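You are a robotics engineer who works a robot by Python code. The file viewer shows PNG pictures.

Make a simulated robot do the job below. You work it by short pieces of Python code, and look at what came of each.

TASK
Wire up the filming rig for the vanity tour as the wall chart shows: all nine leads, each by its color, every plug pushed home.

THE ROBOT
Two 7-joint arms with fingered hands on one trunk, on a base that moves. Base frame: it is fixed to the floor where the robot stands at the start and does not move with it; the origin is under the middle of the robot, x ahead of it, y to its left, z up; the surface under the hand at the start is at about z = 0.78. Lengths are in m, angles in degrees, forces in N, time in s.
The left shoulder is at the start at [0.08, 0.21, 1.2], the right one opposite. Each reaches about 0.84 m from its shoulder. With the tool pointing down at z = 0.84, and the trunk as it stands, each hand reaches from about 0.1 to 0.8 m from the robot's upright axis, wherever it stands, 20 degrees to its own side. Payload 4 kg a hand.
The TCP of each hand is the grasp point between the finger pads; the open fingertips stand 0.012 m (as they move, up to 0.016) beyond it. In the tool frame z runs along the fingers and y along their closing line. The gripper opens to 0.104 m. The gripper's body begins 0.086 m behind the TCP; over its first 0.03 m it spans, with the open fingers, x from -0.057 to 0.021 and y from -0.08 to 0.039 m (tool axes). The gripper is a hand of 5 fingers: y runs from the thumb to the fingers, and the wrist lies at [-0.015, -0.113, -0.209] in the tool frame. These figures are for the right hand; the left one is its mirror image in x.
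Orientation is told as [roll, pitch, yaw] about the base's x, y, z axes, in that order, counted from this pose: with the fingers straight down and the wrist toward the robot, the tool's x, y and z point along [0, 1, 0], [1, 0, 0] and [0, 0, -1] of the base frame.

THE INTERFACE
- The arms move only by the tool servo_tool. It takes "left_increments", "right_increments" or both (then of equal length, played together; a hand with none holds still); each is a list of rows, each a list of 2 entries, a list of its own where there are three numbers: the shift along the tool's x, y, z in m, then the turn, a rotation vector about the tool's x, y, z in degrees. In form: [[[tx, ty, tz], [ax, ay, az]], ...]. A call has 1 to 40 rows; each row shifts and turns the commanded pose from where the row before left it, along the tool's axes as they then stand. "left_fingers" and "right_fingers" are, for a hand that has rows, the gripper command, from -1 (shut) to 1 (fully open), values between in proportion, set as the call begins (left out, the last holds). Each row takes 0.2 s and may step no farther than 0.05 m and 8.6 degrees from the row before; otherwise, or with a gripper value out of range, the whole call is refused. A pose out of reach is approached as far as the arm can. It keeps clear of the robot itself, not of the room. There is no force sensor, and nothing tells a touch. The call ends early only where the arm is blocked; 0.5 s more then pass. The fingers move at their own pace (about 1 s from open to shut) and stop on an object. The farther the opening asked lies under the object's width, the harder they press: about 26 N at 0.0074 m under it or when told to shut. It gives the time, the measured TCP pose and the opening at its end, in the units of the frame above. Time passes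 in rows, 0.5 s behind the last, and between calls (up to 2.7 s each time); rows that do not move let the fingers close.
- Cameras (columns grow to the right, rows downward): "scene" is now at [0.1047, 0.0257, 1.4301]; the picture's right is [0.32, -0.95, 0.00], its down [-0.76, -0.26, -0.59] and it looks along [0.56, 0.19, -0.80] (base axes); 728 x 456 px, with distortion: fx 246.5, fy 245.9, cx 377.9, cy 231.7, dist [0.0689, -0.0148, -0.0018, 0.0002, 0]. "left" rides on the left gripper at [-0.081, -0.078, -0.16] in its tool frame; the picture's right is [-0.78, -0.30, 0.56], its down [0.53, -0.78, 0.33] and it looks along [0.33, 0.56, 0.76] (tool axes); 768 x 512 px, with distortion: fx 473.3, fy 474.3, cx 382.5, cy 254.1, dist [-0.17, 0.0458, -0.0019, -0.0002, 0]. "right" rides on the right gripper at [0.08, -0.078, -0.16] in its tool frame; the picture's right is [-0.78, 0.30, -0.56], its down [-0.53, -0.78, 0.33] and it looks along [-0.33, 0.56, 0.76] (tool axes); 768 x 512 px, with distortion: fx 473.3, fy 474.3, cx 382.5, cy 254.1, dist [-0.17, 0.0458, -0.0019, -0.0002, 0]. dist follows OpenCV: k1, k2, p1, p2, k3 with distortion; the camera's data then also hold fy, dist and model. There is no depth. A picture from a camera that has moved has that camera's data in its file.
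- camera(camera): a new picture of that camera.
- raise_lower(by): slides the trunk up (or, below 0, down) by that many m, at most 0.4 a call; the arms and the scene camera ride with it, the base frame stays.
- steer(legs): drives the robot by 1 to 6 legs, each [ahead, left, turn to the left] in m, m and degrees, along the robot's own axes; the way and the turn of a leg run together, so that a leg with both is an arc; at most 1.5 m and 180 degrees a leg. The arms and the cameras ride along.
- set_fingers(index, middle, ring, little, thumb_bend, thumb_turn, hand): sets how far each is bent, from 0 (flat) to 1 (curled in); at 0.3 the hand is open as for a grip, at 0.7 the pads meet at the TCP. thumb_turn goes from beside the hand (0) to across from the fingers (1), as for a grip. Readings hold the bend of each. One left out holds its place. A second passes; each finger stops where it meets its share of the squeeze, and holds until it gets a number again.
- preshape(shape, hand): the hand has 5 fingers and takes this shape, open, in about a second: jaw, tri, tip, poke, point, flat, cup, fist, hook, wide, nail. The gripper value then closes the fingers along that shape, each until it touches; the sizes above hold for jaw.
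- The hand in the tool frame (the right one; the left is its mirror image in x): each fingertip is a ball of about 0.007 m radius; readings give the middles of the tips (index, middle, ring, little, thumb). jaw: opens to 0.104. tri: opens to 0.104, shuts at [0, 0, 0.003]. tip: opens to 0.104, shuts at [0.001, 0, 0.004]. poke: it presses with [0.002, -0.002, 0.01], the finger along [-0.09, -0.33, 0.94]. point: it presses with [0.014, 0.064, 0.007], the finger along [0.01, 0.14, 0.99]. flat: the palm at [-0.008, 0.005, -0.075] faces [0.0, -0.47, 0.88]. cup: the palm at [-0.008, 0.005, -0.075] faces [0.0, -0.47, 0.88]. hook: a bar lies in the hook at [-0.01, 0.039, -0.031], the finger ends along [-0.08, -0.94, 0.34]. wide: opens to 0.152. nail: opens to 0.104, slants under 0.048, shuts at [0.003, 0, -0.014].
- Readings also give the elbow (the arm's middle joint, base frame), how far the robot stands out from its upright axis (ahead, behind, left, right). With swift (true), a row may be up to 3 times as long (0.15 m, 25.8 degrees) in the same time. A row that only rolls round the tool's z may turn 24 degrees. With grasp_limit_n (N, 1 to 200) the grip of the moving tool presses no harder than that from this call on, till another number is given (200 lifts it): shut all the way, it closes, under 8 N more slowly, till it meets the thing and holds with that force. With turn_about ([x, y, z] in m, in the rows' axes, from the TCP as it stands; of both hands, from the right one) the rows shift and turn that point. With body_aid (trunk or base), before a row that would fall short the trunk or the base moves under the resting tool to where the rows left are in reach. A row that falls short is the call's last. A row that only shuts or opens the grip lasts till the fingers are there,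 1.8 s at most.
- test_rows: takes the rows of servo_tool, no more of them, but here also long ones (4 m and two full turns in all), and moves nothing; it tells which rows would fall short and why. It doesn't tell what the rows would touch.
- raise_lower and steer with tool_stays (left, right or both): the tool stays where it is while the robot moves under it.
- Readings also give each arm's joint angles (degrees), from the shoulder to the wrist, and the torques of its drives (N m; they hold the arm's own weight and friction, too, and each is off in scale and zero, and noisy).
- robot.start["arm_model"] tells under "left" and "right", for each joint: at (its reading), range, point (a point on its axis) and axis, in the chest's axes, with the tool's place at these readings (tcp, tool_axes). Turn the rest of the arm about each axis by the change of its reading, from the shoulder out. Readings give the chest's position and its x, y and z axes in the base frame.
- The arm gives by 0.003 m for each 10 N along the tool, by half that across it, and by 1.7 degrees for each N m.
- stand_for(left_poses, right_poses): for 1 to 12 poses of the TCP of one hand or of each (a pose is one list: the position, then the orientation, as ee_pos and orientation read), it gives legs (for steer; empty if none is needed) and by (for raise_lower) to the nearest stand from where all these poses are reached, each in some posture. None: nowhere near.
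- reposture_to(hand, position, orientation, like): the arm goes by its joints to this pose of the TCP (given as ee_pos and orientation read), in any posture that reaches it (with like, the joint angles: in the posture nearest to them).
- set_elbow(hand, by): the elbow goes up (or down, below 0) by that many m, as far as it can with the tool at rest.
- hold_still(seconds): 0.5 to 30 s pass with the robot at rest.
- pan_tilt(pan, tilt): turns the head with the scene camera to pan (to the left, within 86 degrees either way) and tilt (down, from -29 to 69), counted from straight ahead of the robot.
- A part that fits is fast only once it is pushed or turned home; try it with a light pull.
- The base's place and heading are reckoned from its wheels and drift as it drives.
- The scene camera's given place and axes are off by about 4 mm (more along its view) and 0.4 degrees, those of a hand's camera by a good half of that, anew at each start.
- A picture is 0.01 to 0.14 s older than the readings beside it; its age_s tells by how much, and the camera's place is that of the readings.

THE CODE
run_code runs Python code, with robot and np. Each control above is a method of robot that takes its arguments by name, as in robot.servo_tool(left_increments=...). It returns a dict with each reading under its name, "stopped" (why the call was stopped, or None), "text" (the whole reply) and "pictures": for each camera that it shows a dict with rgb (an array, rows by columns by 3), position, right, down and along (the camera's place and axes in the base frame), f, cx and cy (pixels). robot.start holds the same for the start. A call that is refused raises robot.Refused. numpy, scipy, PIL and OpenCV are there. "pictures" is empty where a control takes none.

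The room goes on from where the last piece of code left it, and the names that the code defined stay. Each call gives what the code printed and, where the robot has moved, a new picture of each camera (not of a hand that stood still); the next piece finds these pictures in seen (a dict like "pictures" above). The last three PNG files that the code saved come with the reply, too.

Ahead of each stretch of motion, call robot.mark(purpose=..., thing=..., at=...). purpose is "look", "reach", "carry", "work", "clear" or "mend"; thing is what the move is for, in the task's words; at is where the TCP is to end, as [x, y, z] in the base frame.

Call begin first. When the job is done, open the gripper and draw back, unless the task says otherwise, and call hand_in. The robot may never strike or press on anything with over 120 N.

Request:
begin()

```text
The code runs in /workdir/runs/start0.
clock: 0.0
left_ee_pos: [0.3452, 0.2992, 1.0332]
left_orientation: [-0.1, 0.2, 0.0]
left_width: 0.1037
left_shape: jaw
left_bend: [0.3, 0.3, 0.3, 0.3, 0.3, 0.97]
left_fingertips: [[-0.0051, 0.0587, 0.0026], [0.0107, 0.0594, 0.0041], [0.0288, 0.0599, 0.0007], [0.0425, 0.0572, -0.0191], [0.0005, -0.0583, 0.0025]]
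left_joint angles: [-88.5, -64.0, 118.5, 136.3, 68.5, -96.6, 29.5]
left_joint torques: [0.13, -5.75, 2.71, -0.64, -0.41, 0.67, -0.24]
left_elbow: [0.0537, 0.4719, 1.0599]
right_ee_pos: [0.5937, -0.0605, 1.1122]
right_orientation: [0.0, 0.1, 0.0]
right_width: 0.1034
right_shape: jaw
right_bend: [0.3, 0.3, 0.3, 0.3, 0.3, 0.97]
right_fingertips: [[0.0053, 0.0581, 0.003], [-0.0107, 0.0599, 0.004], [-0.0275, 0.0594, -0.0002], [-0.0427, 0.0573, -0.0192], [0.0001, -0.0593, 0.0018]]
right_joint angles: [3.0, 72.9, -33.7, 79.4, 21.7, -108.1, 33.4]
right_joint torques: [-0.04, 12.13, 2.48, 4.09, -0.6, 0.72, 0.03]
right_elbow: [0.3621, -0.2344, 1.0958]
trunk travel left (down, up): [-0.575, 0.265]
robot x, y, heading: [0.0003, 0.0008, 0.1]
stands out: [0.669, 0.27, 0.55, 0.302]
chest position: [0.0026, 0.0012, 1.1988]
chest axes: [[1.0, 0.0, -0.0023], [0.0, 1.0, -0.001], [0.0023, 0.001, 1.0]]
head pan, tilt: [18.8, 53.4]
at 0 s; pictures: scene, right, left
```

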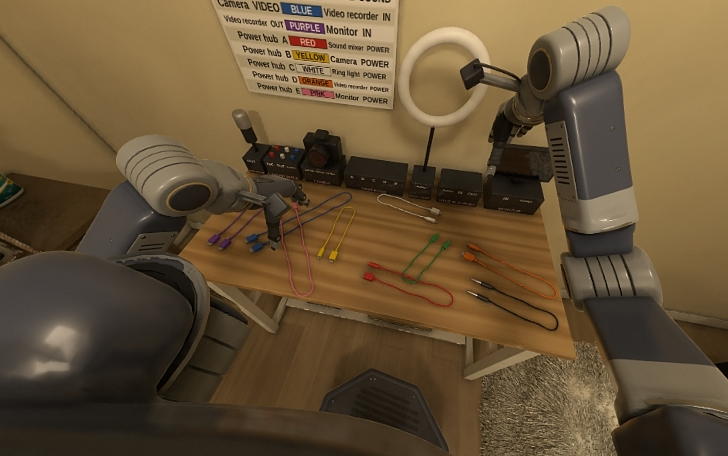

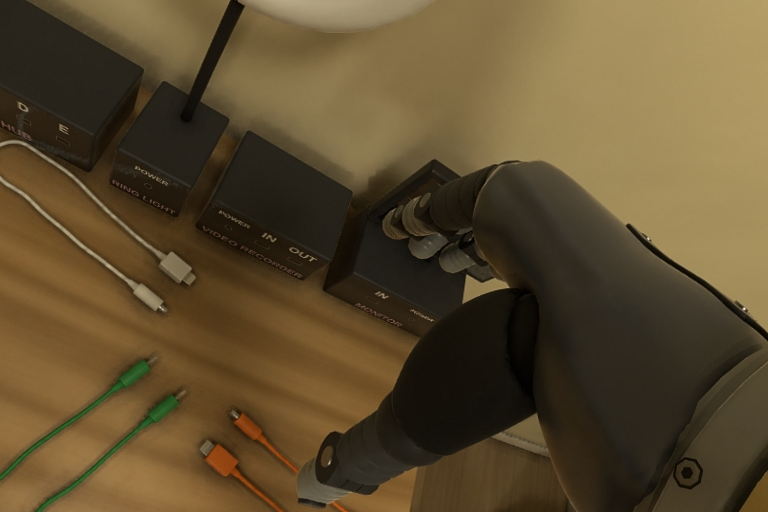

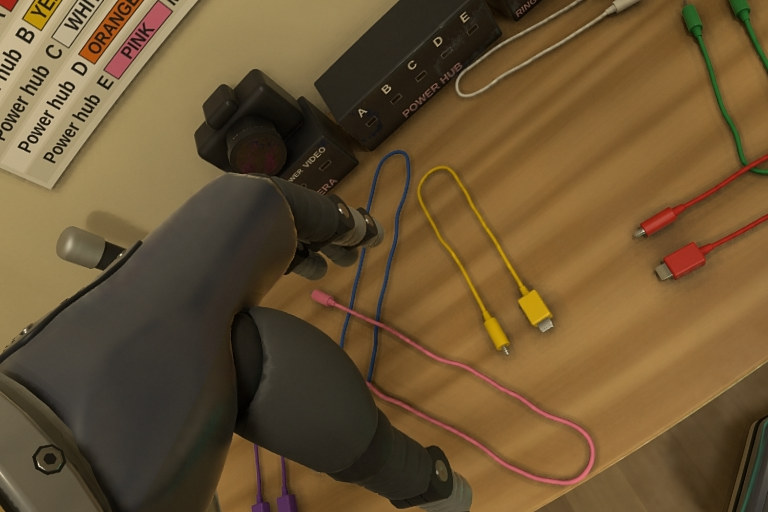

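```python
import numpy as np, cv2, os, time
from PIL import Image
s=robot.start
print(s.keys())
print(s['arm_model'])
for k,p in s['pictures'].items():
    print(k,{a:(b if a!='rgb' else b.shape) for a,b in p.items()})
def save(img,name,box=None,sc=1):
    if box: img=img[box[1]:box[3],box[0]:box[2]]
    if sc!=1: img=cv2.resize(img,None,fx=sc,fy=sc,interpolation=cv2.INTER_CUBIC)
    Image.fromarray(img).save(name)
save(s['pictures']['scene']['rgb'],'a.png',(170,0,590,370),3)
print(os.getcwd(),os.listdir('.'))
```

```text
dict_keys(['stopped', 'text', 'clock', 'left_ee_pos', 'left_orientation', 'left_width', 'left_shape', 'left_bend', 'left_fingertips', 'left_joint angles', 'left_joint torques', 'left_elbow', 'right_ee_pos', 'right_orientation', 'right_width', 'right_shape', 'right_bend', 'right_fingertips', 'right_joint angles', 'right_joint torques', 'right_elbow', 'trunk travel left (down, up)', 'robot x, y, heading', 'stands out', 'chest position', 'chest axes', 'head pan, tilt', 'pictures', 'arm_model'])
{'left': {'at': [-88.46, -63.99, 118.49, 136.25, 68.48, -96.61, 29.46], 'range': [[-107.0, 107.0], [-66.0, 124.0], [-147.0, 147.0], [2.0, 147.0], [-164.0, 164.0], [-115.0, 115.0], [-172.0, 172.0]], 'point': [[0.077, 0.2088, 0.0705], [0.0772, 0.2088, 0.0005], [0.0751, 0.2897, -0.0389], [0.0528, 0.4738, -0.1395], [0.1, 0.4111, -0.0807], [0.2264, 0.3114, 0.0446], [0.2687, 0.3115, -0.0111]], 'axis': [[-0.0023, -0.001, 1.0], [-0.9996, -0.0268, -0.0024], [0.0231, -0.8988, 0.4377], [0.4891, -0.3717, -0.7891], [-0.6196, 0.4886, -0.6142], [-0.3917, -0.8707, -0.2975], [-0.6043, -0.0004, 0.7968]], 'slides': [False, False, False, False, False, False, False], 'tcp': [0.3406, 0.2965, -0.1642], 'tool_axes': [[-0.0002, 1.0, 0.0003], [1.0, 0.0002, 0.0031], [0.0031, 0.0003, -1.0]]},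 'right': {'at': [3.04, 72.85, -33.75, 79.37, 21.72, -108.12, 33.37], 'range': [[-107.0, 107.0], [-66.0, 124.0], [-147.0, 147.0], [2.0, 147.0], [-164.0, 164.0], [-115.0, 115.0], [-172.0, 172.0]], 'point': [[0.077, -0.2112, 0.0701], [0.0772, -0.2112, 0.0001], [0.1631, -0.2157, -0.0263], [0.3582, -0.2371, -0.1036], [0.3831, -0.184, -0.0251], [0.4736, -0.0774, 0.1235], [0.5159, -0.0773, 0.0677]], 'axis': [[0.0023, 0.001, -1.0], [-0.053, -0.9986, -0.0011], [0.9549, -0.0504, -0.2926], [0.1182, -0.8395, 0.5303], [0.4439, 0.5224, 0.7281], [0.4385, -0.8352, 0.3319], [0.6046, 0.001, -0.7965]], 'slides': [False, False, False, False, False, False, False], 'tcp': [0.5878, -0.0622, -0.0853], 'tool_axes': [[-0.0004, 1.0, 0.0009], [1.0, 0.0004, 0.0036], [0.0036, 0.0009, -1.0]]}}
scene {'position': array([0.1047, 0.0257, 1.4301]), 'right': array([ 3.216e-01, -9.469e-01,  2.000e-04]), 'down': array([-0.7614, -0.2587, -0.5944]), 'along': array([ 0.5629,  0.191 , -0.8042]), 'f': 246.5, 'cx': 377.9, 'cy': 231.7, 'fy': 245.9, 'dist': array([ 0.0689, -0.0148, -0.0018,  0.0002,  0.    ]), 'model': 'radial', 'age_s': 0.032, 'rgb': (456, 728, 3)}
right {'position': array([0.5147, 0.0201, 1.2722]), 'right': array([ 0.2958, -0.7756,  0.5576]), 'down': array([-0.7772, -0.5348, -0.3316]), 'along': array([ 0.5554, -0.3353, -0.7611]), 'f': 473.3, 'cx': 382.5, 'cy': 254.1, 'fy': 474.3, 'dist': array([-0.17  ,  0.0458, -0.0019, -0.0002,  0.    ]), 'model': 'radial', 'age_s': 0.043, 'rgb': (512, 768, 3)}
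left {'position': array([0.2677, 0.2192, 1.1924]), 'right': array([-0.2971, -0.7762, -0.5561]), 'down': array([-0.7769,  0.5352, -0.3318]), 'along': array([ 0.5551,  0.3334, -0.7619]), 'f': 473.3, 'cx': 382.5, 'cy': 254.1, 'fy': 474.3, 'dist': array([-0.17  ,  0.0458, -0.0019, -0.0002,  0.    ]), 'model': 'radial', 'age_s': 0.044, 'rgb': (512, 768, 3)}
/workdir/runs/start0 ['now.json', '.link', '.new', 'a.png', '.mark', '.shown', 'printed.txt', 'pics']
at 0 s; pictures: a.png
```

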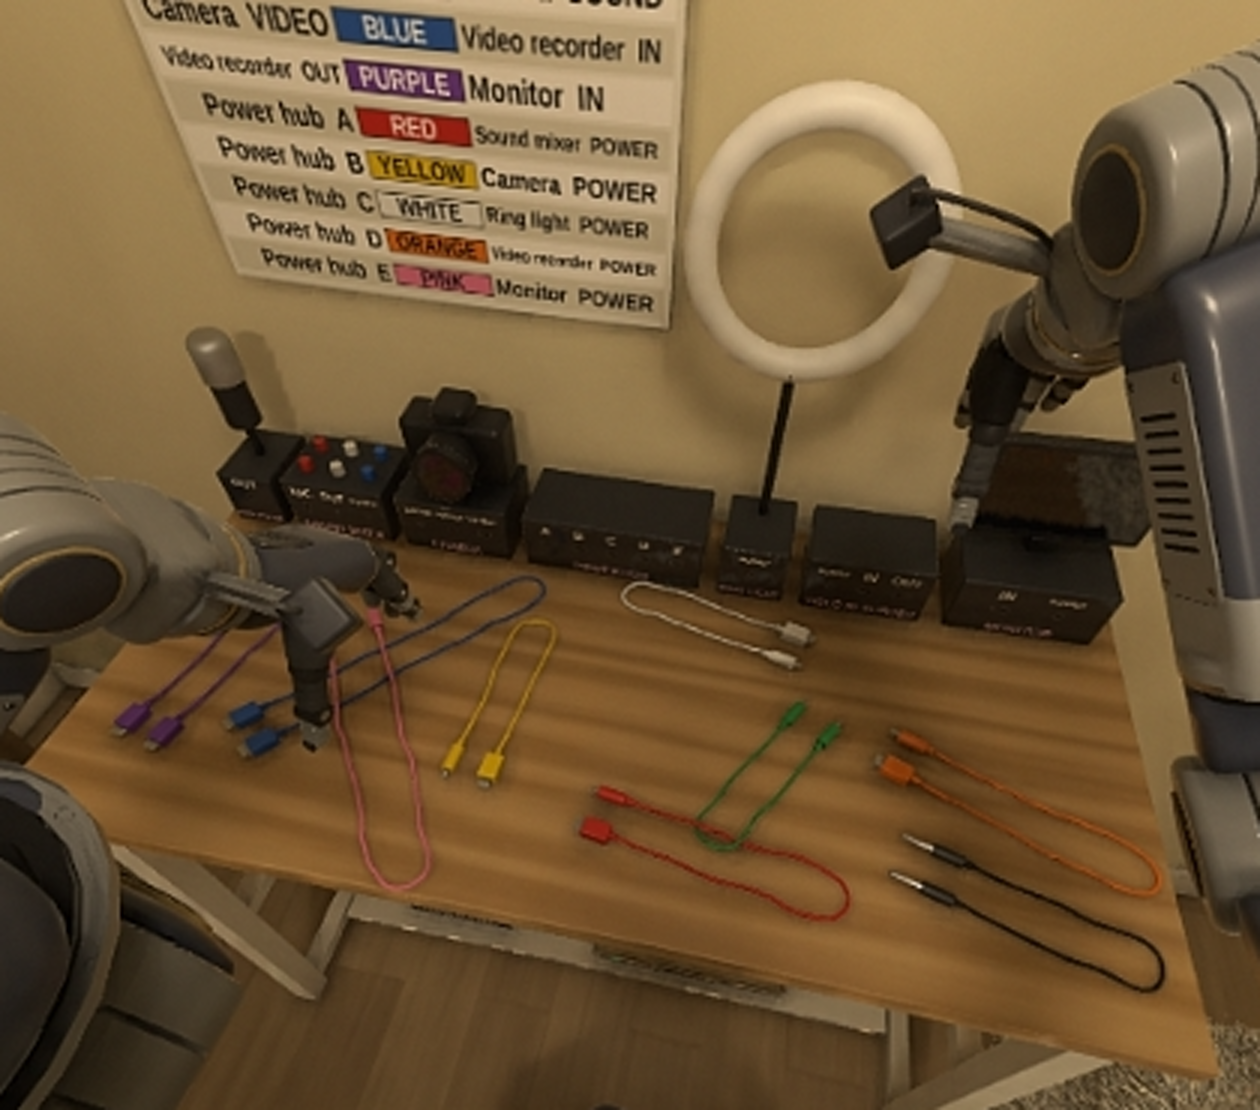

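```python
robot.mark(purpose="look",thing="wall chart",at=[0.3452,0.2992,1.0332])
r=robot.pan_tilt(pan=18.8,tilt=28)
print(r['text'])
P0=s['pictures']
p=robot.camera(camera='scene')['pictures']['scene']
S1=p
save(p['rgb'],'a.png',(170,20,590,400),3)
```

```text
clock: 1.3
left_ee_pos: [0.3457, 0.2989, 1.0334]
left_orientation: [-0.1, 0.2, 0.0]
left_width: 0.1037
left_shape: jaw
left_bend: [0.3, 0.3, 0.3, 0.3, 0.3, 0.97]
left_fingertips: [[-0.0051, 0.0587, 0.0026], [0.0107, 0.0594, 0.0041], [0.0288, 0.0599, 0.0007], [0.0425, 0.0572, -0.0191], [0.0005, -0.0583, 0.0025]]
left_joint angles: [-88.7, -64.1, 118.5, 136.1, 68.5, -96.6, 29.6]
left_joint torques: [-0.01, -6.27, 2.49, -0.72, -0.43, 0.69, -0.22]
left_elbow: [0.0554, 0.4737, 1.0622]
right_ee_pos: [0.5936, -0.0602, 1.1119]
right_orientation: [0.0, 0.1, 0.0]
right_width: 0.1034
right_shape: jaw
right_bend: [0.3, 0.3, 0.3, 0.3, 0.3, 0.97]
right_fingertips: [[0.0053, 0.0581, 0.003], [-0.0107, 0.0599, 0.004], [-0.0275, 0.0594, -0.0002], [-0.0427, 0.0573, -0.0192], [0.0001, -0.0593, 0.0018]]
right_joint angles: [3.0, 72.8, -33.8, 79.3, 21.7, -108.2, 33.4]
right_joint torques: [-0.12, 11.88, 2.58, 4.0, -0.61, 0.7, 0.04]
right_elbow: [0.3621, -0.2344, 1.0958]
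trunk travel left (down, up): [-0.575, 0.265]
robot x, y, heading: [0.0003, 0.0008, 0.1]
stands out: [0.669, 0.27, 0.55, 0.301]
chest position: [0.0026, 0.0012, 1.1988]
chest axes: [[1.0, 0.0, -0.0023], [0.0, 1.0, -0.001], [0.0023, 0.001, 1.0]]
head pan, tilt: [18.8, 28.0]
at 1 s; pictures: scene, a.png
```

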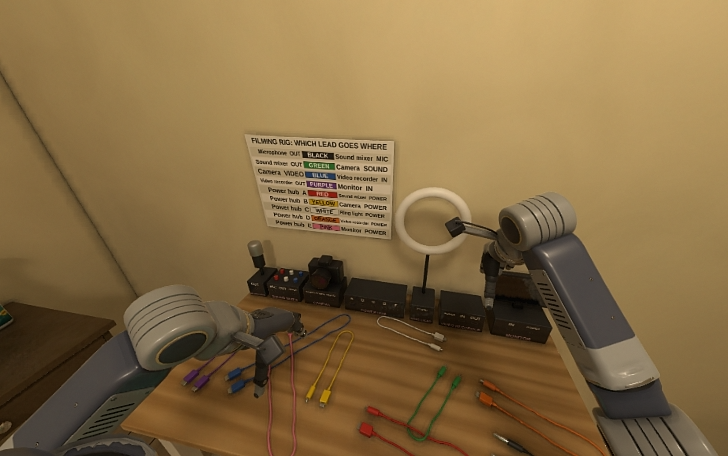

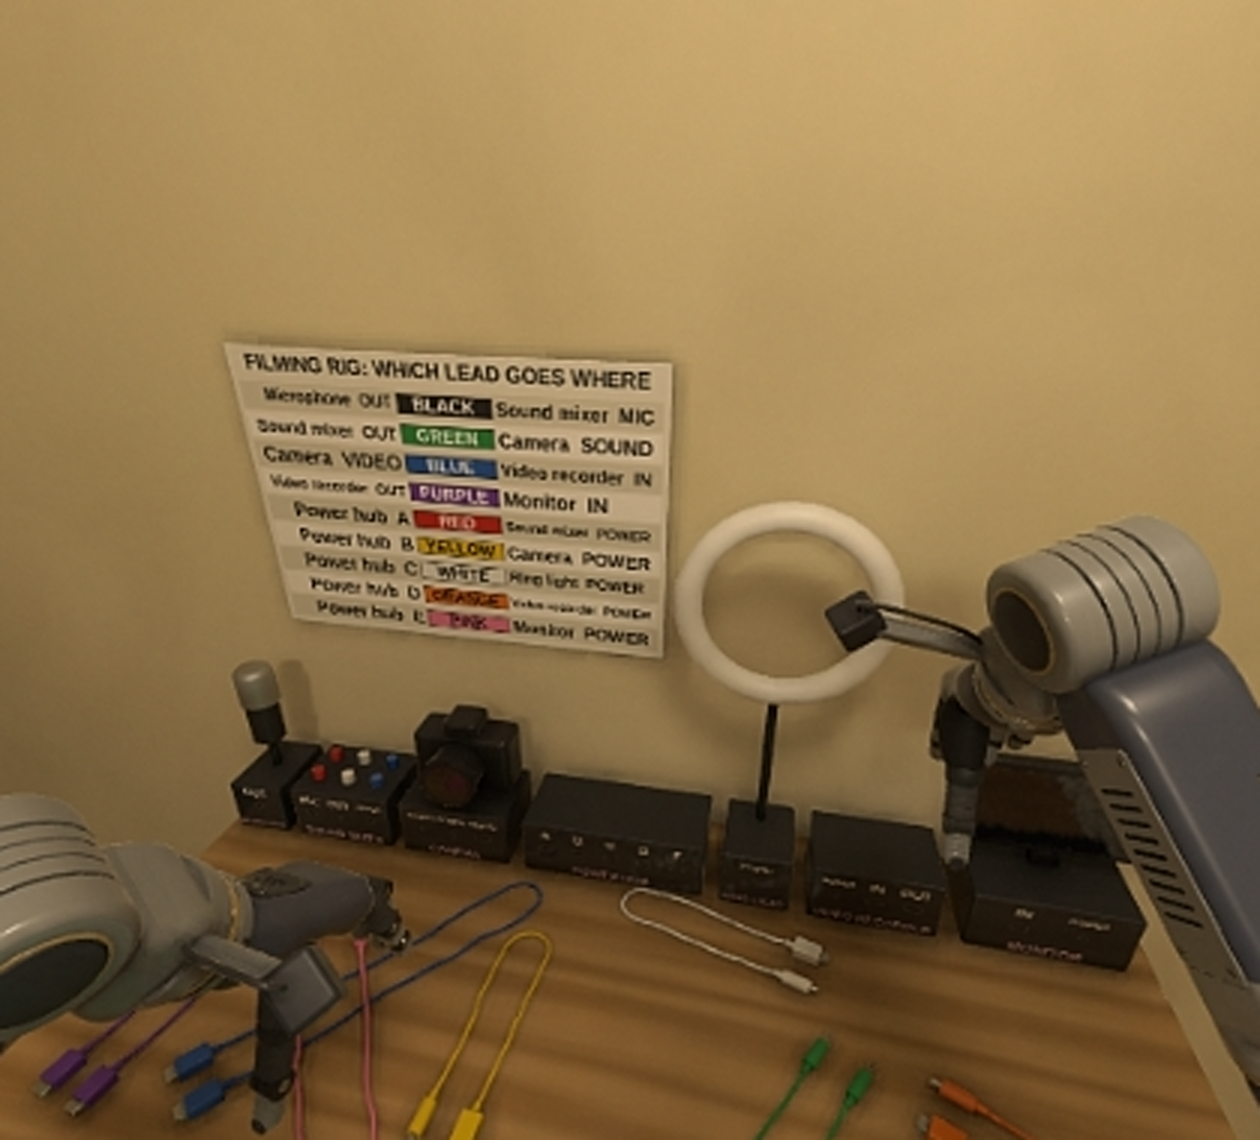

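```python
from scipy.spatial.transform import Rotation as Rot
from scipy.optimize import least_squares
np.set_printoptions(precision=4,suppress=True,linewidth=160)
def K_(p): return np.array([[p['f'],0,p['cx']],[0,p['fy'],p['cy']],[0,0,1.]])
def Rc(p):
    R=np.array([p['right'],p['down'],p['along']],float).T
    u,_,vt=np.linalg.svd(R); return u@vt
def proj(p,X):
    X=np.atleast_2d(np.array(X,float)); Y=(X-p['position'])@Rc(p)
    x=Y[:,0]/Y[:,2]; y=Y[:,1]/Y[:,2]; k1,k2,p1,p2,k3=p['dist']; r2=x*x+y*y
    d=1+k1*r2+k2*r2*r2+k3*r2**3
    xd=x*d+2*p1*x*y+p2*(r2+2*x*x); yd=y*d+p1*(r2+2*y*y)+2*p2*x*y
    o=np.c_[p['f']*xd+p['cx'],p['fy']*yd+p['cy']]
    o[(Y[:,2]<=0)|(r2>3.2)]=-1e4
    return o
def ray(p,uv):
    uv=np.array(uv,float).reshape(-1,1,2)
    n=cv2.undistortPointsIter(uv,K_(p),np.array(p['dist'],float),None,None,(3,100,1e-10)).reshape(-1,2)
    d=np.c_[n,np.ones(len(n))]@Rc(p).T
    return d/np.linalg.norm(d,axis=1)[:,None]
def onplane(p,uv,z=0.78,ax=2):
    d=ray(p,uv); t=(z-p['position'][ax])/d[:,ax]
    return (p['position']+d*t[:,None]).squeeze()
def tri(obs):
    A=np.zeros((3,3));b=np.zeros(3)
    for p,uv in obs:
        d=ray(p,uv)[0]; M=np.eye(3)-np.outer(d,d); A+=M; b+=M@p['position']
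    X=np.linalg.solve(A,b)
    return X,[np.round(proj(p,X)[0]-uv,1).tolist() for p,uv in obs]
def planeview(p,o,eu,ev,w,h,res):
    u,v=np.meshgrid(np.arange(w),np.arange(h))
    X=np.array(o)+u.reshape(-1,1)*res*np.array(eu)+v.reshape(-1,1)*res*np.array(ev)
    m=proj(p,X).astype(np.float32).reshape(h,w,2)
    return cv2.remap(p['rgb'],m[...,0],m[...,1],cv2.INTER_CUBIC)
def gam(img,g=0.6): return (255*(img/255.)**g).astype(np.uint8)
def top(p,x0,x1,y0,y1,z=0.78,res=0.001,grid=0.05,g=0.8):
    w=int((y1-y0)/res);h=int((x1-x0)/res)
    im=gam(planeview(p,[x1,y1,z],[0,-1,0],[-1,0,0],w,h,res),g).copy()
    if grid:
        for x in np.arange(np.ceil(x0/grid)*grid,x1,grid):
            v=int(round((x1-x)/res)); cv2.line(im,(0,v),(12,v),(0,255,255),1); cv2.putText(im,'%.2f'%x,(14,v+4),0,0.4,(0,255,255),1)
            for y in np.arange(np.ceil(y0/grid)*grid,y1,grid):
                u=int(round((y1-y)/res)); cv2.drawMarker(im,(u,v),(0,255,255),0,5,1)
        for y in np.arange(np.ceil(y0/grid)*grid,y1,grid):
            u=int(round((y1-y)/res)); cv2.putText(im,'%.2f'%y,(u-14,12),0,0.4,(0,255,255),1)
    return im
save(top(P0['scene'],0.2,0.9,-0.4,0.85),'a.png')
save(top(P0['left'],0.2,0.9,-0.4,0.85),'b.png')
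save(top(P0['right'],0.2,0.9,-0.4,0.85),'c.png')
```

```text
at 1 s; pictures: a.png, b.png, c.png
```

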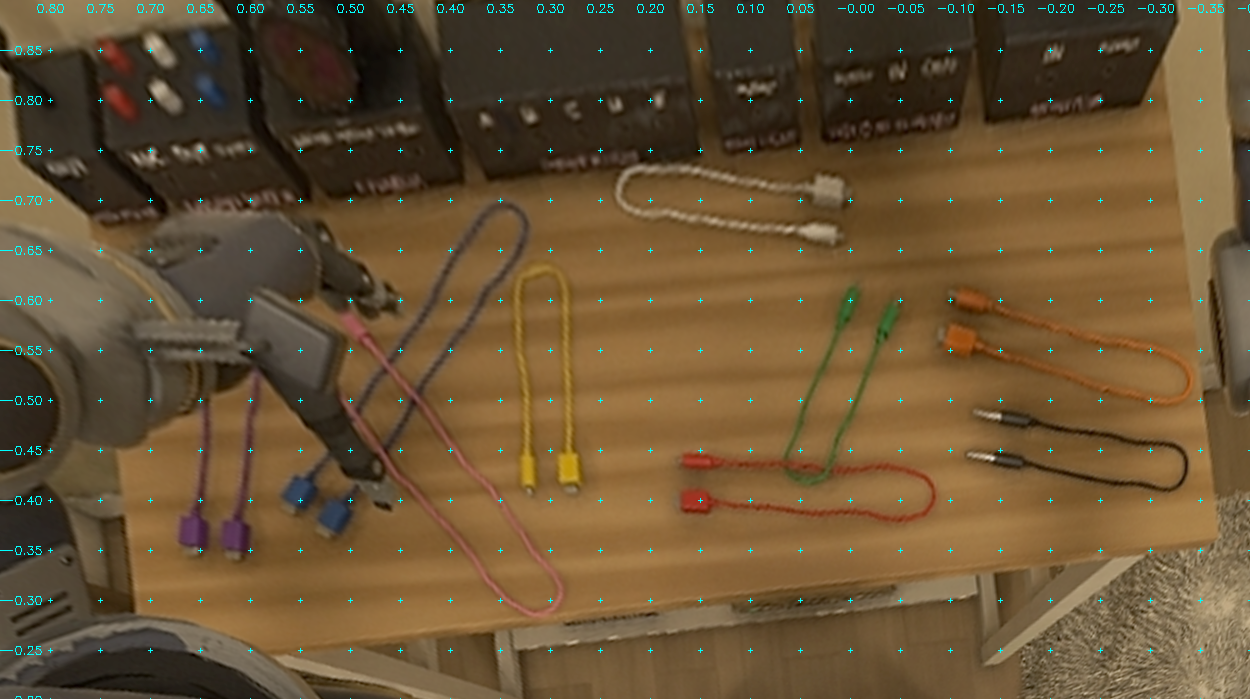

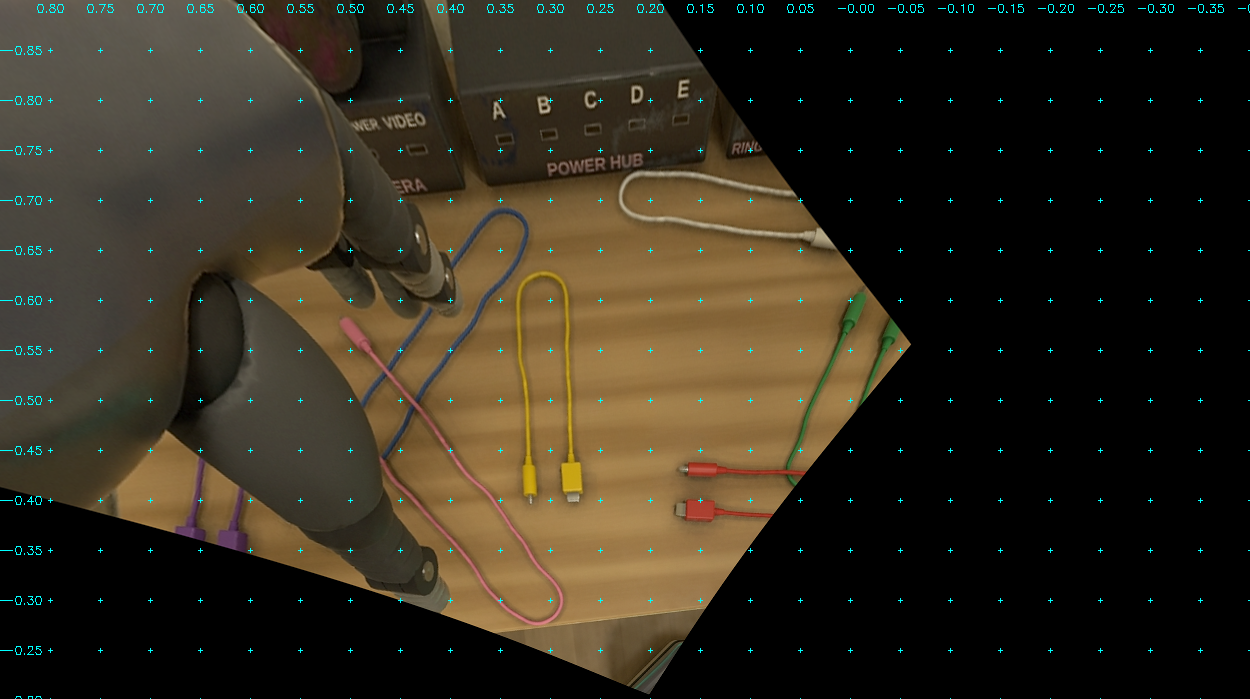

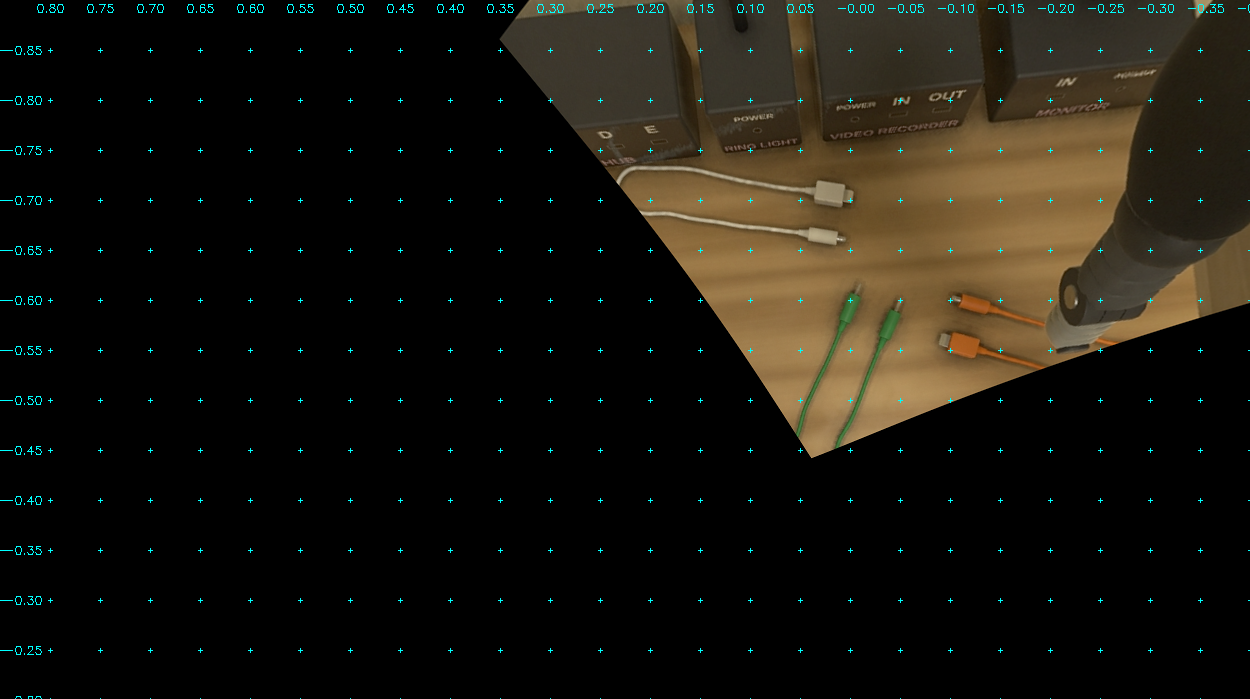

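```python
save(gam(P0['left']['rgb']),'a.png',(460,180,740,370),4)
save(gam(P0['left']['rgb'],0.5),'b.png',(260,0,540,200),4)
save(gam(P0['right']['rgb'],0.55),'c.png',(90,140,450,500),3)
```

```text
at 1 s; pictures: a.png, b.png, c.png
```

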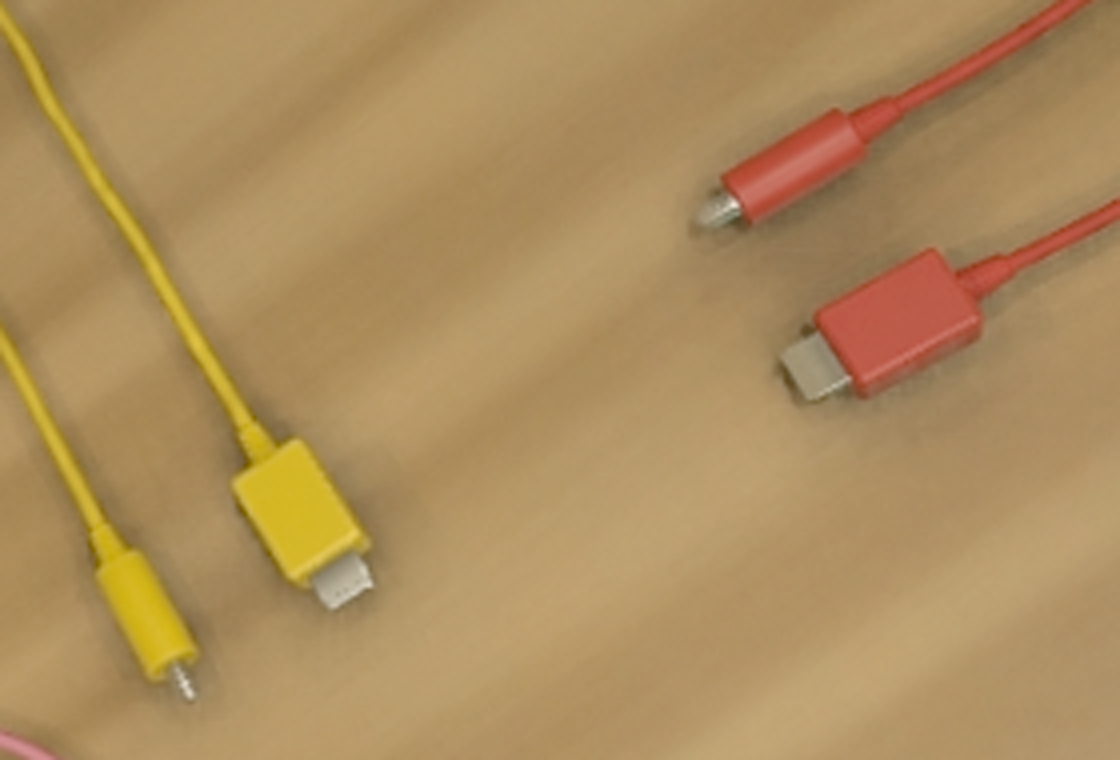

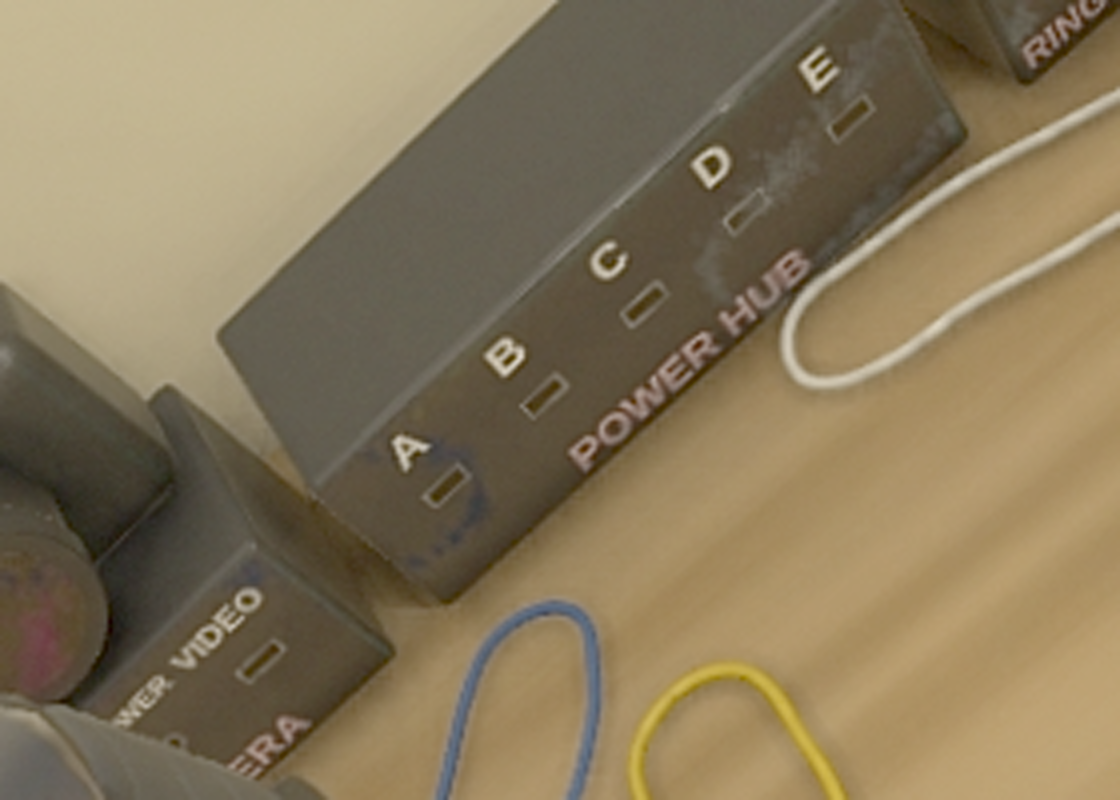

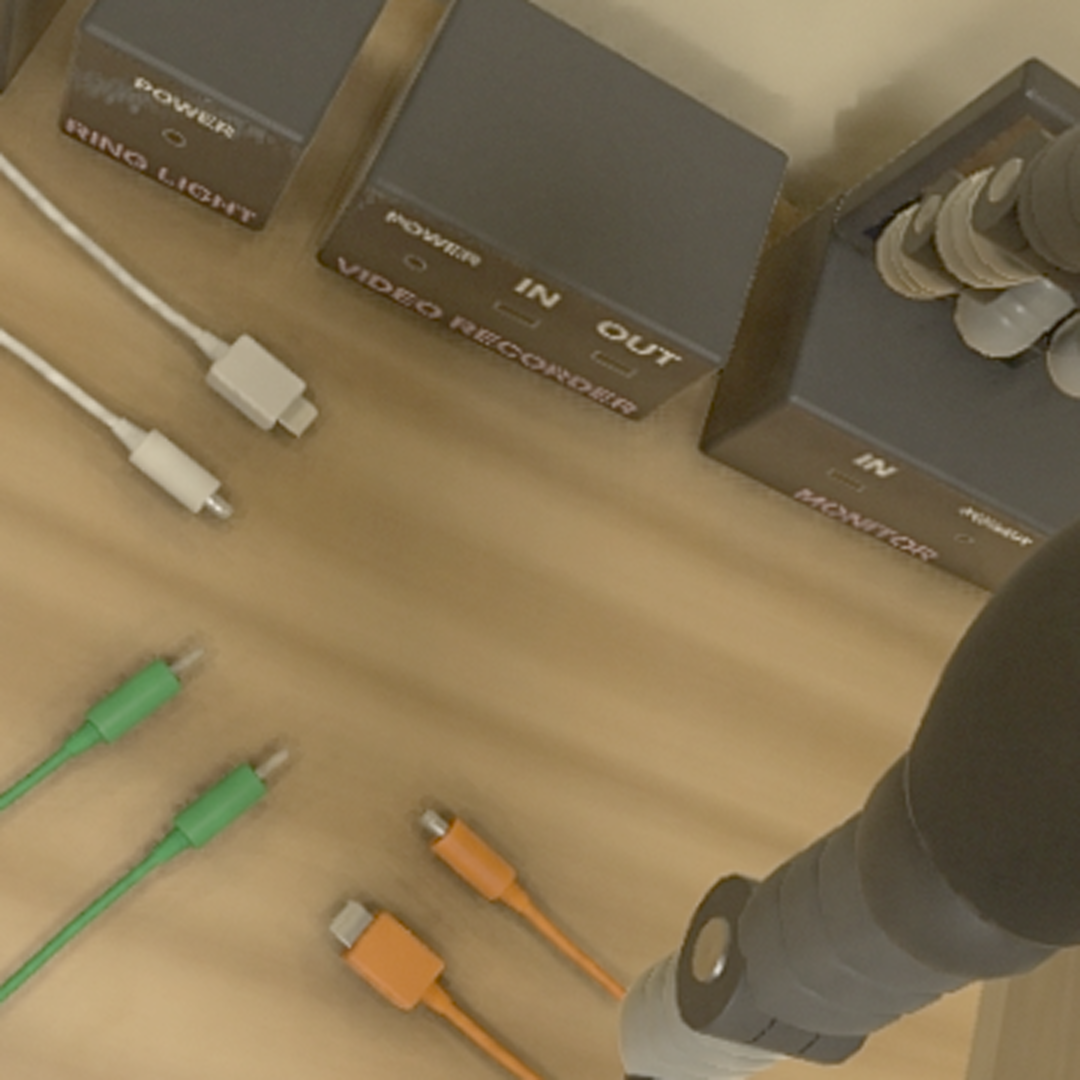

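```python
L0,R0,C0=P0['left'],P0['right'],P0['scene']
save(gam(R0['rgb'],0.5),'a.png',(0,60,200,260),5)
for n,uv in dict(A=(446,486),B=(544,396),C=(644,304),D=(747,211),E=(850,117),vid=(261,661)).items():
    print(n,(260+(uv[0]+.5)/4-.5,(uv[1]+.5)/4-.5))
AM=s['arm_model']
def fk(h,q,full=False):
    m=AM[h]; R=np.eye(3); t=np.zeros(3); pts=[];axs=[]
    for i in range(7):
        a=np.array(m['axis'][i]);a=a/np.linalg.norm(a);p=np.array(m['point'][i])
        pts.append(R@p+t);axs.append(R@a)
        Ri=Rot.from_rotvec(a*np.radians(q[i]-m['at'][i])).as_matrix()
        t=t+R@(p-Ri@p);R=R@Ri
    T=np.array(m['tool_axes']).T
    o=(R@np.array(m['tcp'])+t,R@T)
    return o+(np.array(pts),np.array(axs)) if full else o
for h in('left','right'):
    o=fk(h,[0]*7,True);print(h);print(o[0]);print(o[1]);print(o[2]);print(o[3])
```

```text
A (371.125, 121.125)
B (395.625, 98.625)
C (420.625, 75.625)
D (446.375, 52.375)
E (472.125, 28.875)
vid (324.875, 164.875)
left
[ 0.0439  0.1947 -0.835 ]
[[-0.      0.8    -0.6   ]
 [ 1.      0.0006  0.0008]
 [ 0.001  -0.6    -0.8   ]]
[[ 0.077   0.2088  0.0705]
 [ 0.0772  0.2089  0.0005]
 [ 0.0774  0.209  -0.0895]
 [ 0.0579  0.2091 -0.2996]
 [ 0.0781  0.2093 -0.3955]
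 [ 0.0786  0.2094 -0.5995]
 [ 0.0788  0.2096 -0.6695]]
[[-0.0023 -0.001   1.    ]
 [-0.0001 -1.     -0.0011]
 [-0.0023 -0.001   1.    ]
 [-0.     -1.     -0.001 ]
 [-0.0023 -0.001   1.    ]
 [ 0.     -1.     -0.001 ]
 [-0.0023 -0.001   1.    ]]
right
[ 0.0439 -0.1954 -0.8353]
[[ 0.0001  0.8001 -0.5998]
 [ 1.      0.0005  0.0008]
 [ 0.001  -0.5998 -0.8001]]
[[ 0.077  -0.2112  0.0701]
 [ 0.0772 -0.2112  0.0001]
 [ 0.0773 -0.2111 -0.0899]
 [ 0.0579 -0.2109 -0.2999]
 [ 0.0781 -0.2108 -0.3958]
 [ 0.0786 -0.2106 -0.5999]
 [ 0.0788 -0.2105 -0.6699]]
[[ 0.0023  0.001  -1.    ]
 [ 0.     -1.     -0.001 ]
 [ 0.0024  0.0009 -1.    ]
 [-0.     -1.     -0.001 ]
 [ 0.0024  0.0009 -1.    ]
 [ 0.     -1.     -0.0009]
 [ 0.0024  0.001  -1.    ]]
at 1 s; pictures: a.png
```

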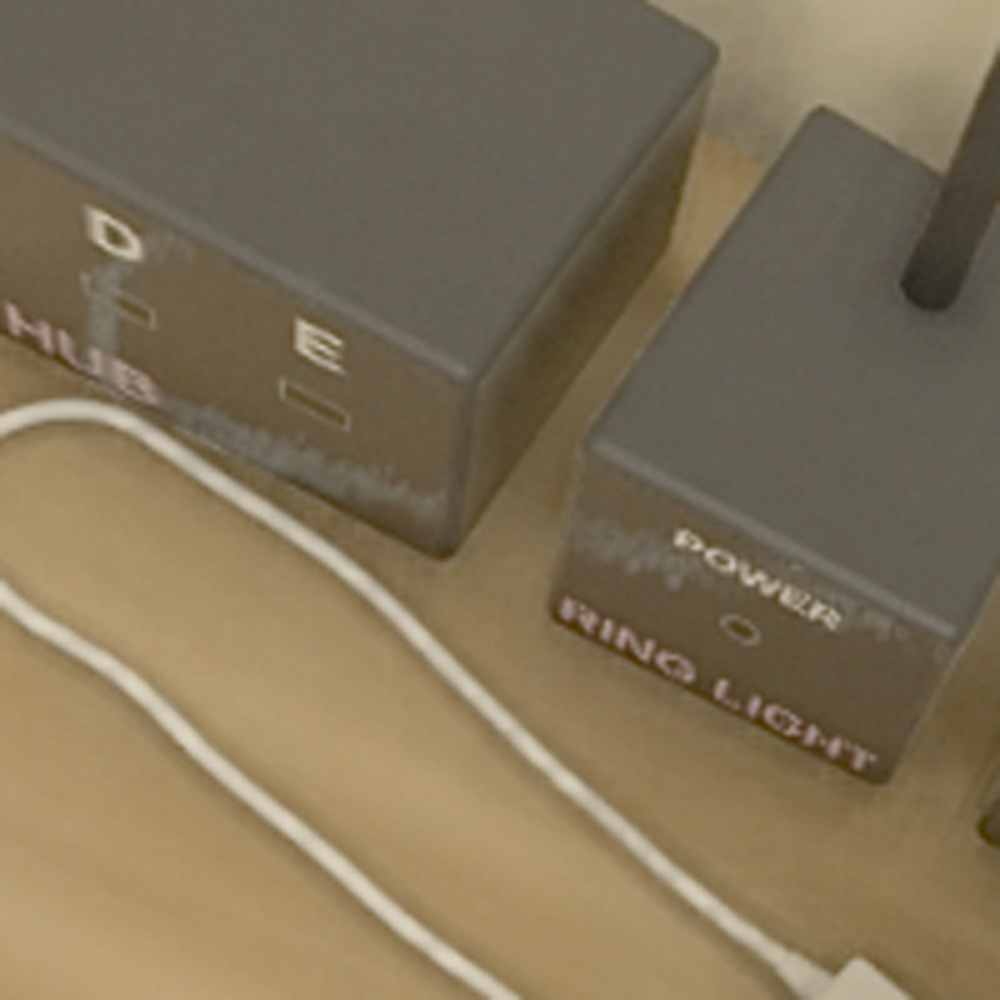

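```python
def z2(uv,o,sc): return (o[0]+(uv[0]+.5)/sc-.5,o[1]+(uv[1]+.5)/sc-.5)
print('D',tri([(L0,(446.375,52.375)),(R0,z2((119,301),(0,60),5))]))
print('E',tri([(L0,(472.125,28.875)),(R0,z2((315,405),(0,60),5))]))
print('hub bottom right',tri([(L0,z2((968,135),(260,0),4)),(R0,z2((448,560),(0,60),5))]))
print('ring bottom left',tri([(L0,z2((1025,84),(260,0),4)),(R0,z2((548,612),(0,60),5))]))
for n,(p,uv) in dict(hubL=(L0,z2((445,604),(260,0),4)),hubR=(L0,z2((968,135),(260,0),4)),camR=(L0,z2((393,656),(260,0),4)),hubR2=(R0,z2((448,560),(0,60),5)),ringL=(R0,z2((548,612),(0,60),5)),ringR=(R0,z2((885,786),(0,60),5)),recL=(R0,z2((319,261),(90,140),3)),recR=(R0,z2((640,420),(90,140),3)),monL=(R0,z2((701,450),(90,140),3))).items():
    print(n,onplane(p,uv,0.78))
RB=np.array([[0,1,0],[1,0,0],[0,0,-1.]]).T
def R_of(o): return Rot.from_euler('xyz',o,degrees=True).as_matrix()@RB
def o_of(R): return Rot.from_matrix(R@RB.T).as_euler('xyz',degrees=True)
def toolR(h,phi,t,roll=0):
    # plug direction phi (deg, base yaw), tilt t, roll about plug axis
    d=np.array([np.cos(np.radians(phi)),np.sin(np.radians(phi)),0]);up=np.array([0,0,1.])
    c,sn=np.cos(np.radians(t)),np.sin(np.radians(t))
    z=sn*d-c*up; x=(c*d+sn*up)*(1 if h=='right' else -1)
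    R=np.c_[x,np.cross(z,x),z]
    return Rot.from_rotvec(d*np.radians(roll)).as_matrix()@R
def ik(h,p,R,chest,q0,heading=0,w=0.002):
    rg=np.array(AM[h]['range']);mid=rg.mean(1);half=(rg[:,1]-rg[:,0])/2
    Rz=Rot.from_euler('z',heading,degrees=True).as_matrix()
    pc=Rz.T@(np.array(p)-chest);Rr=Rz.T@R
    def f(q):
        a,B=fk(h,q)
        return np.r_[(a-pc)*10,Rot.from_matrix(B@Rr.T).as_rotvec()*2,w*10*((q-mid)/half)**3]
    r=least_squares(f,np.clip(q0,rg[:,0]+1,rg[:,1]-1),bounds=(rg[:,0],rg[:,1]),x_scale=30,max_nfev=80)
    e=f(r.x); return r.x,np.linalg.norm(e[:3])/10,np.degrees(np.linalg.norm(e[3:6])/2),np.min(half-abs(r.x-mid))
for t in (0,20,35):
  for y in (-0.45,-0.25,-0.05,0.15,0.35):
    q,e1,e2,m=ik('right',[0.72,y,0.82],toolR('right',6.5,t),np.array([0,0,1.2]),np.array(AM['right']['at']))
    print(t,y,q.round(0),round(e1,4),round(e2,1),round(m))
```

```text
D (array([0.7342, 0.2159, 0.8163]), [[-2.4, -0.3], [1.1, 3.0]])
E (array([0.7387, 0.1758, 0.8166]), [[-2.4, -0.2], [1.0, 2.8]])
hub bottom right (array([0.7452, 0.1476, 0.7775]), [[-2.1, -0.1], [0.8, 2.4]])
ring bottom left (array([0.7474, 0.1248, 0.7782]), [[-2.2, -0.1], [0.8, 2.4]])
hubL [0.7154 0.3627 0.78  ]
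hubR [0.7398 0.1462 0.78  ]
camR [0.7112 0.3864 0.78  ]
hubR2 [0.7459 0.1492 0.78  ]
ringL [0.7484 0.1266 0.78  ]
ringR [0.7571 0.0485 0.78  ]
recL [0.7598 0.0254 0.78  ]
recR [ 0.7758 -0.1114  0.78  ]
monL [ 0.779  -0.1399  0.78  ]
0 -0.45 [ 12.  73.  35.   2. -73. -59.  85.] 0.0257 7.3 0
0 -0.25 [ -7.  73.  33.   2. -71. -71. 100.] 0.0195 6.1 0
0 -0.05 [-24.  74.  46.   2. -81. -75. 113.] 0.0418 13.2 0
0 0.15 [-37.  75.  59.   2. -90. -69. 124.] 0.0887 26.6 0
0 0.35 [-46.  75. -16.   2. -13. -59. 133.] 0.1629 42.5 0
20 -0.45 [ 12.  66.  22.  12. -57. -50.  91.] 0.0001 0.0 10
20 -0.25 [-14.  61.  35.  23. -70. -63. 104.] 0.0 0.0 21
20 -0.05 [-26.  71.  27.   2. -70. -68. 129.] 0.0168 5.0 0
20 0.15 [-39.  72.  47.   2. -88. -63. 138.] 0.0689 19.2 0
20 0.35 [-49.  73.  60.   2. -99. -53. 145.] 0.1492 35.6 0
35 -0.45 [ 11.  51.  15.  34. -42. -42.  91.] 0.0 0.0 32
35 -0.25 [-21.  49.  39.  41. -69. -52. 108.] 0.0 0.0 39
35 -0.05 [-27.  68.   6.   2. -59. -64. 145.] 0.0016 0.5 0
35 0.15 [-41.  70.  35.   2. -85. -60. 151.] 0.0579 15.3 0
35 0.35 [-50.  71.  49.   2. -98. -50. 155.] 0.1421 31.9 0
at 1 s; pictures: none, as the robot has not moved
```

```python
save(gam(C0['rgb'],0.6),'a.png',(170,230,600,456),3)
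save(top(C0,-0.2,1.2,-0.8,1.6,z=0.0,res=0.002,grid=0.1,g=0.6),'b.png')
for z in (0.1,0.2,0.3,0.4): print(z,onplane(C0,[(373,369),(326,392),(417,385),(445,440)],z))
print(onplane(C0,[(575,360),(180,255),(300,300),(541,207)],0.78))
```

```text
0.1 [[ 0.2674  0.105   0.1   ]
 [ 0.1184  0.2741  0.1   ]
 [ 0.2735 -0.1038  0.1   ]
 [ 0.1313 -0.2507  0.1   ]]
0.2 [[ 0.2552  0.0991  0.2   ]
 [ 0.1174  0.2554  0.2   ]
 [ 0.2608 -0.0941  0.2   ]
 [ 0.1293 -0.2299  0.2   ]]
0.3 [[ 0.243   0.0931  0.3   ]
 [ 0.1164  0.2367  0.3   ]
 [ 0.2482 -0.0844  0.3   ]
 [ 0.1273 -0.2091  0.3   ]]
0.4 [[ 0.2307  0.0871  0.4   ]
 [ 0.1153  0.2181  0.4   ]
 [ 0.2355 -0.0746  0.4   ]
 [ 0.1253 -0.1883  0.4   ]]
[[ 0.3572 -0.3652  0.78  ]
 [ 0.2886  0.7074  0.78  ]
 [ 0.2745  0.3051  0.78  ]
 [ 0.8398 -0.3173  0.78  ]]
at 1 s; pictures: a.png, b.png
```

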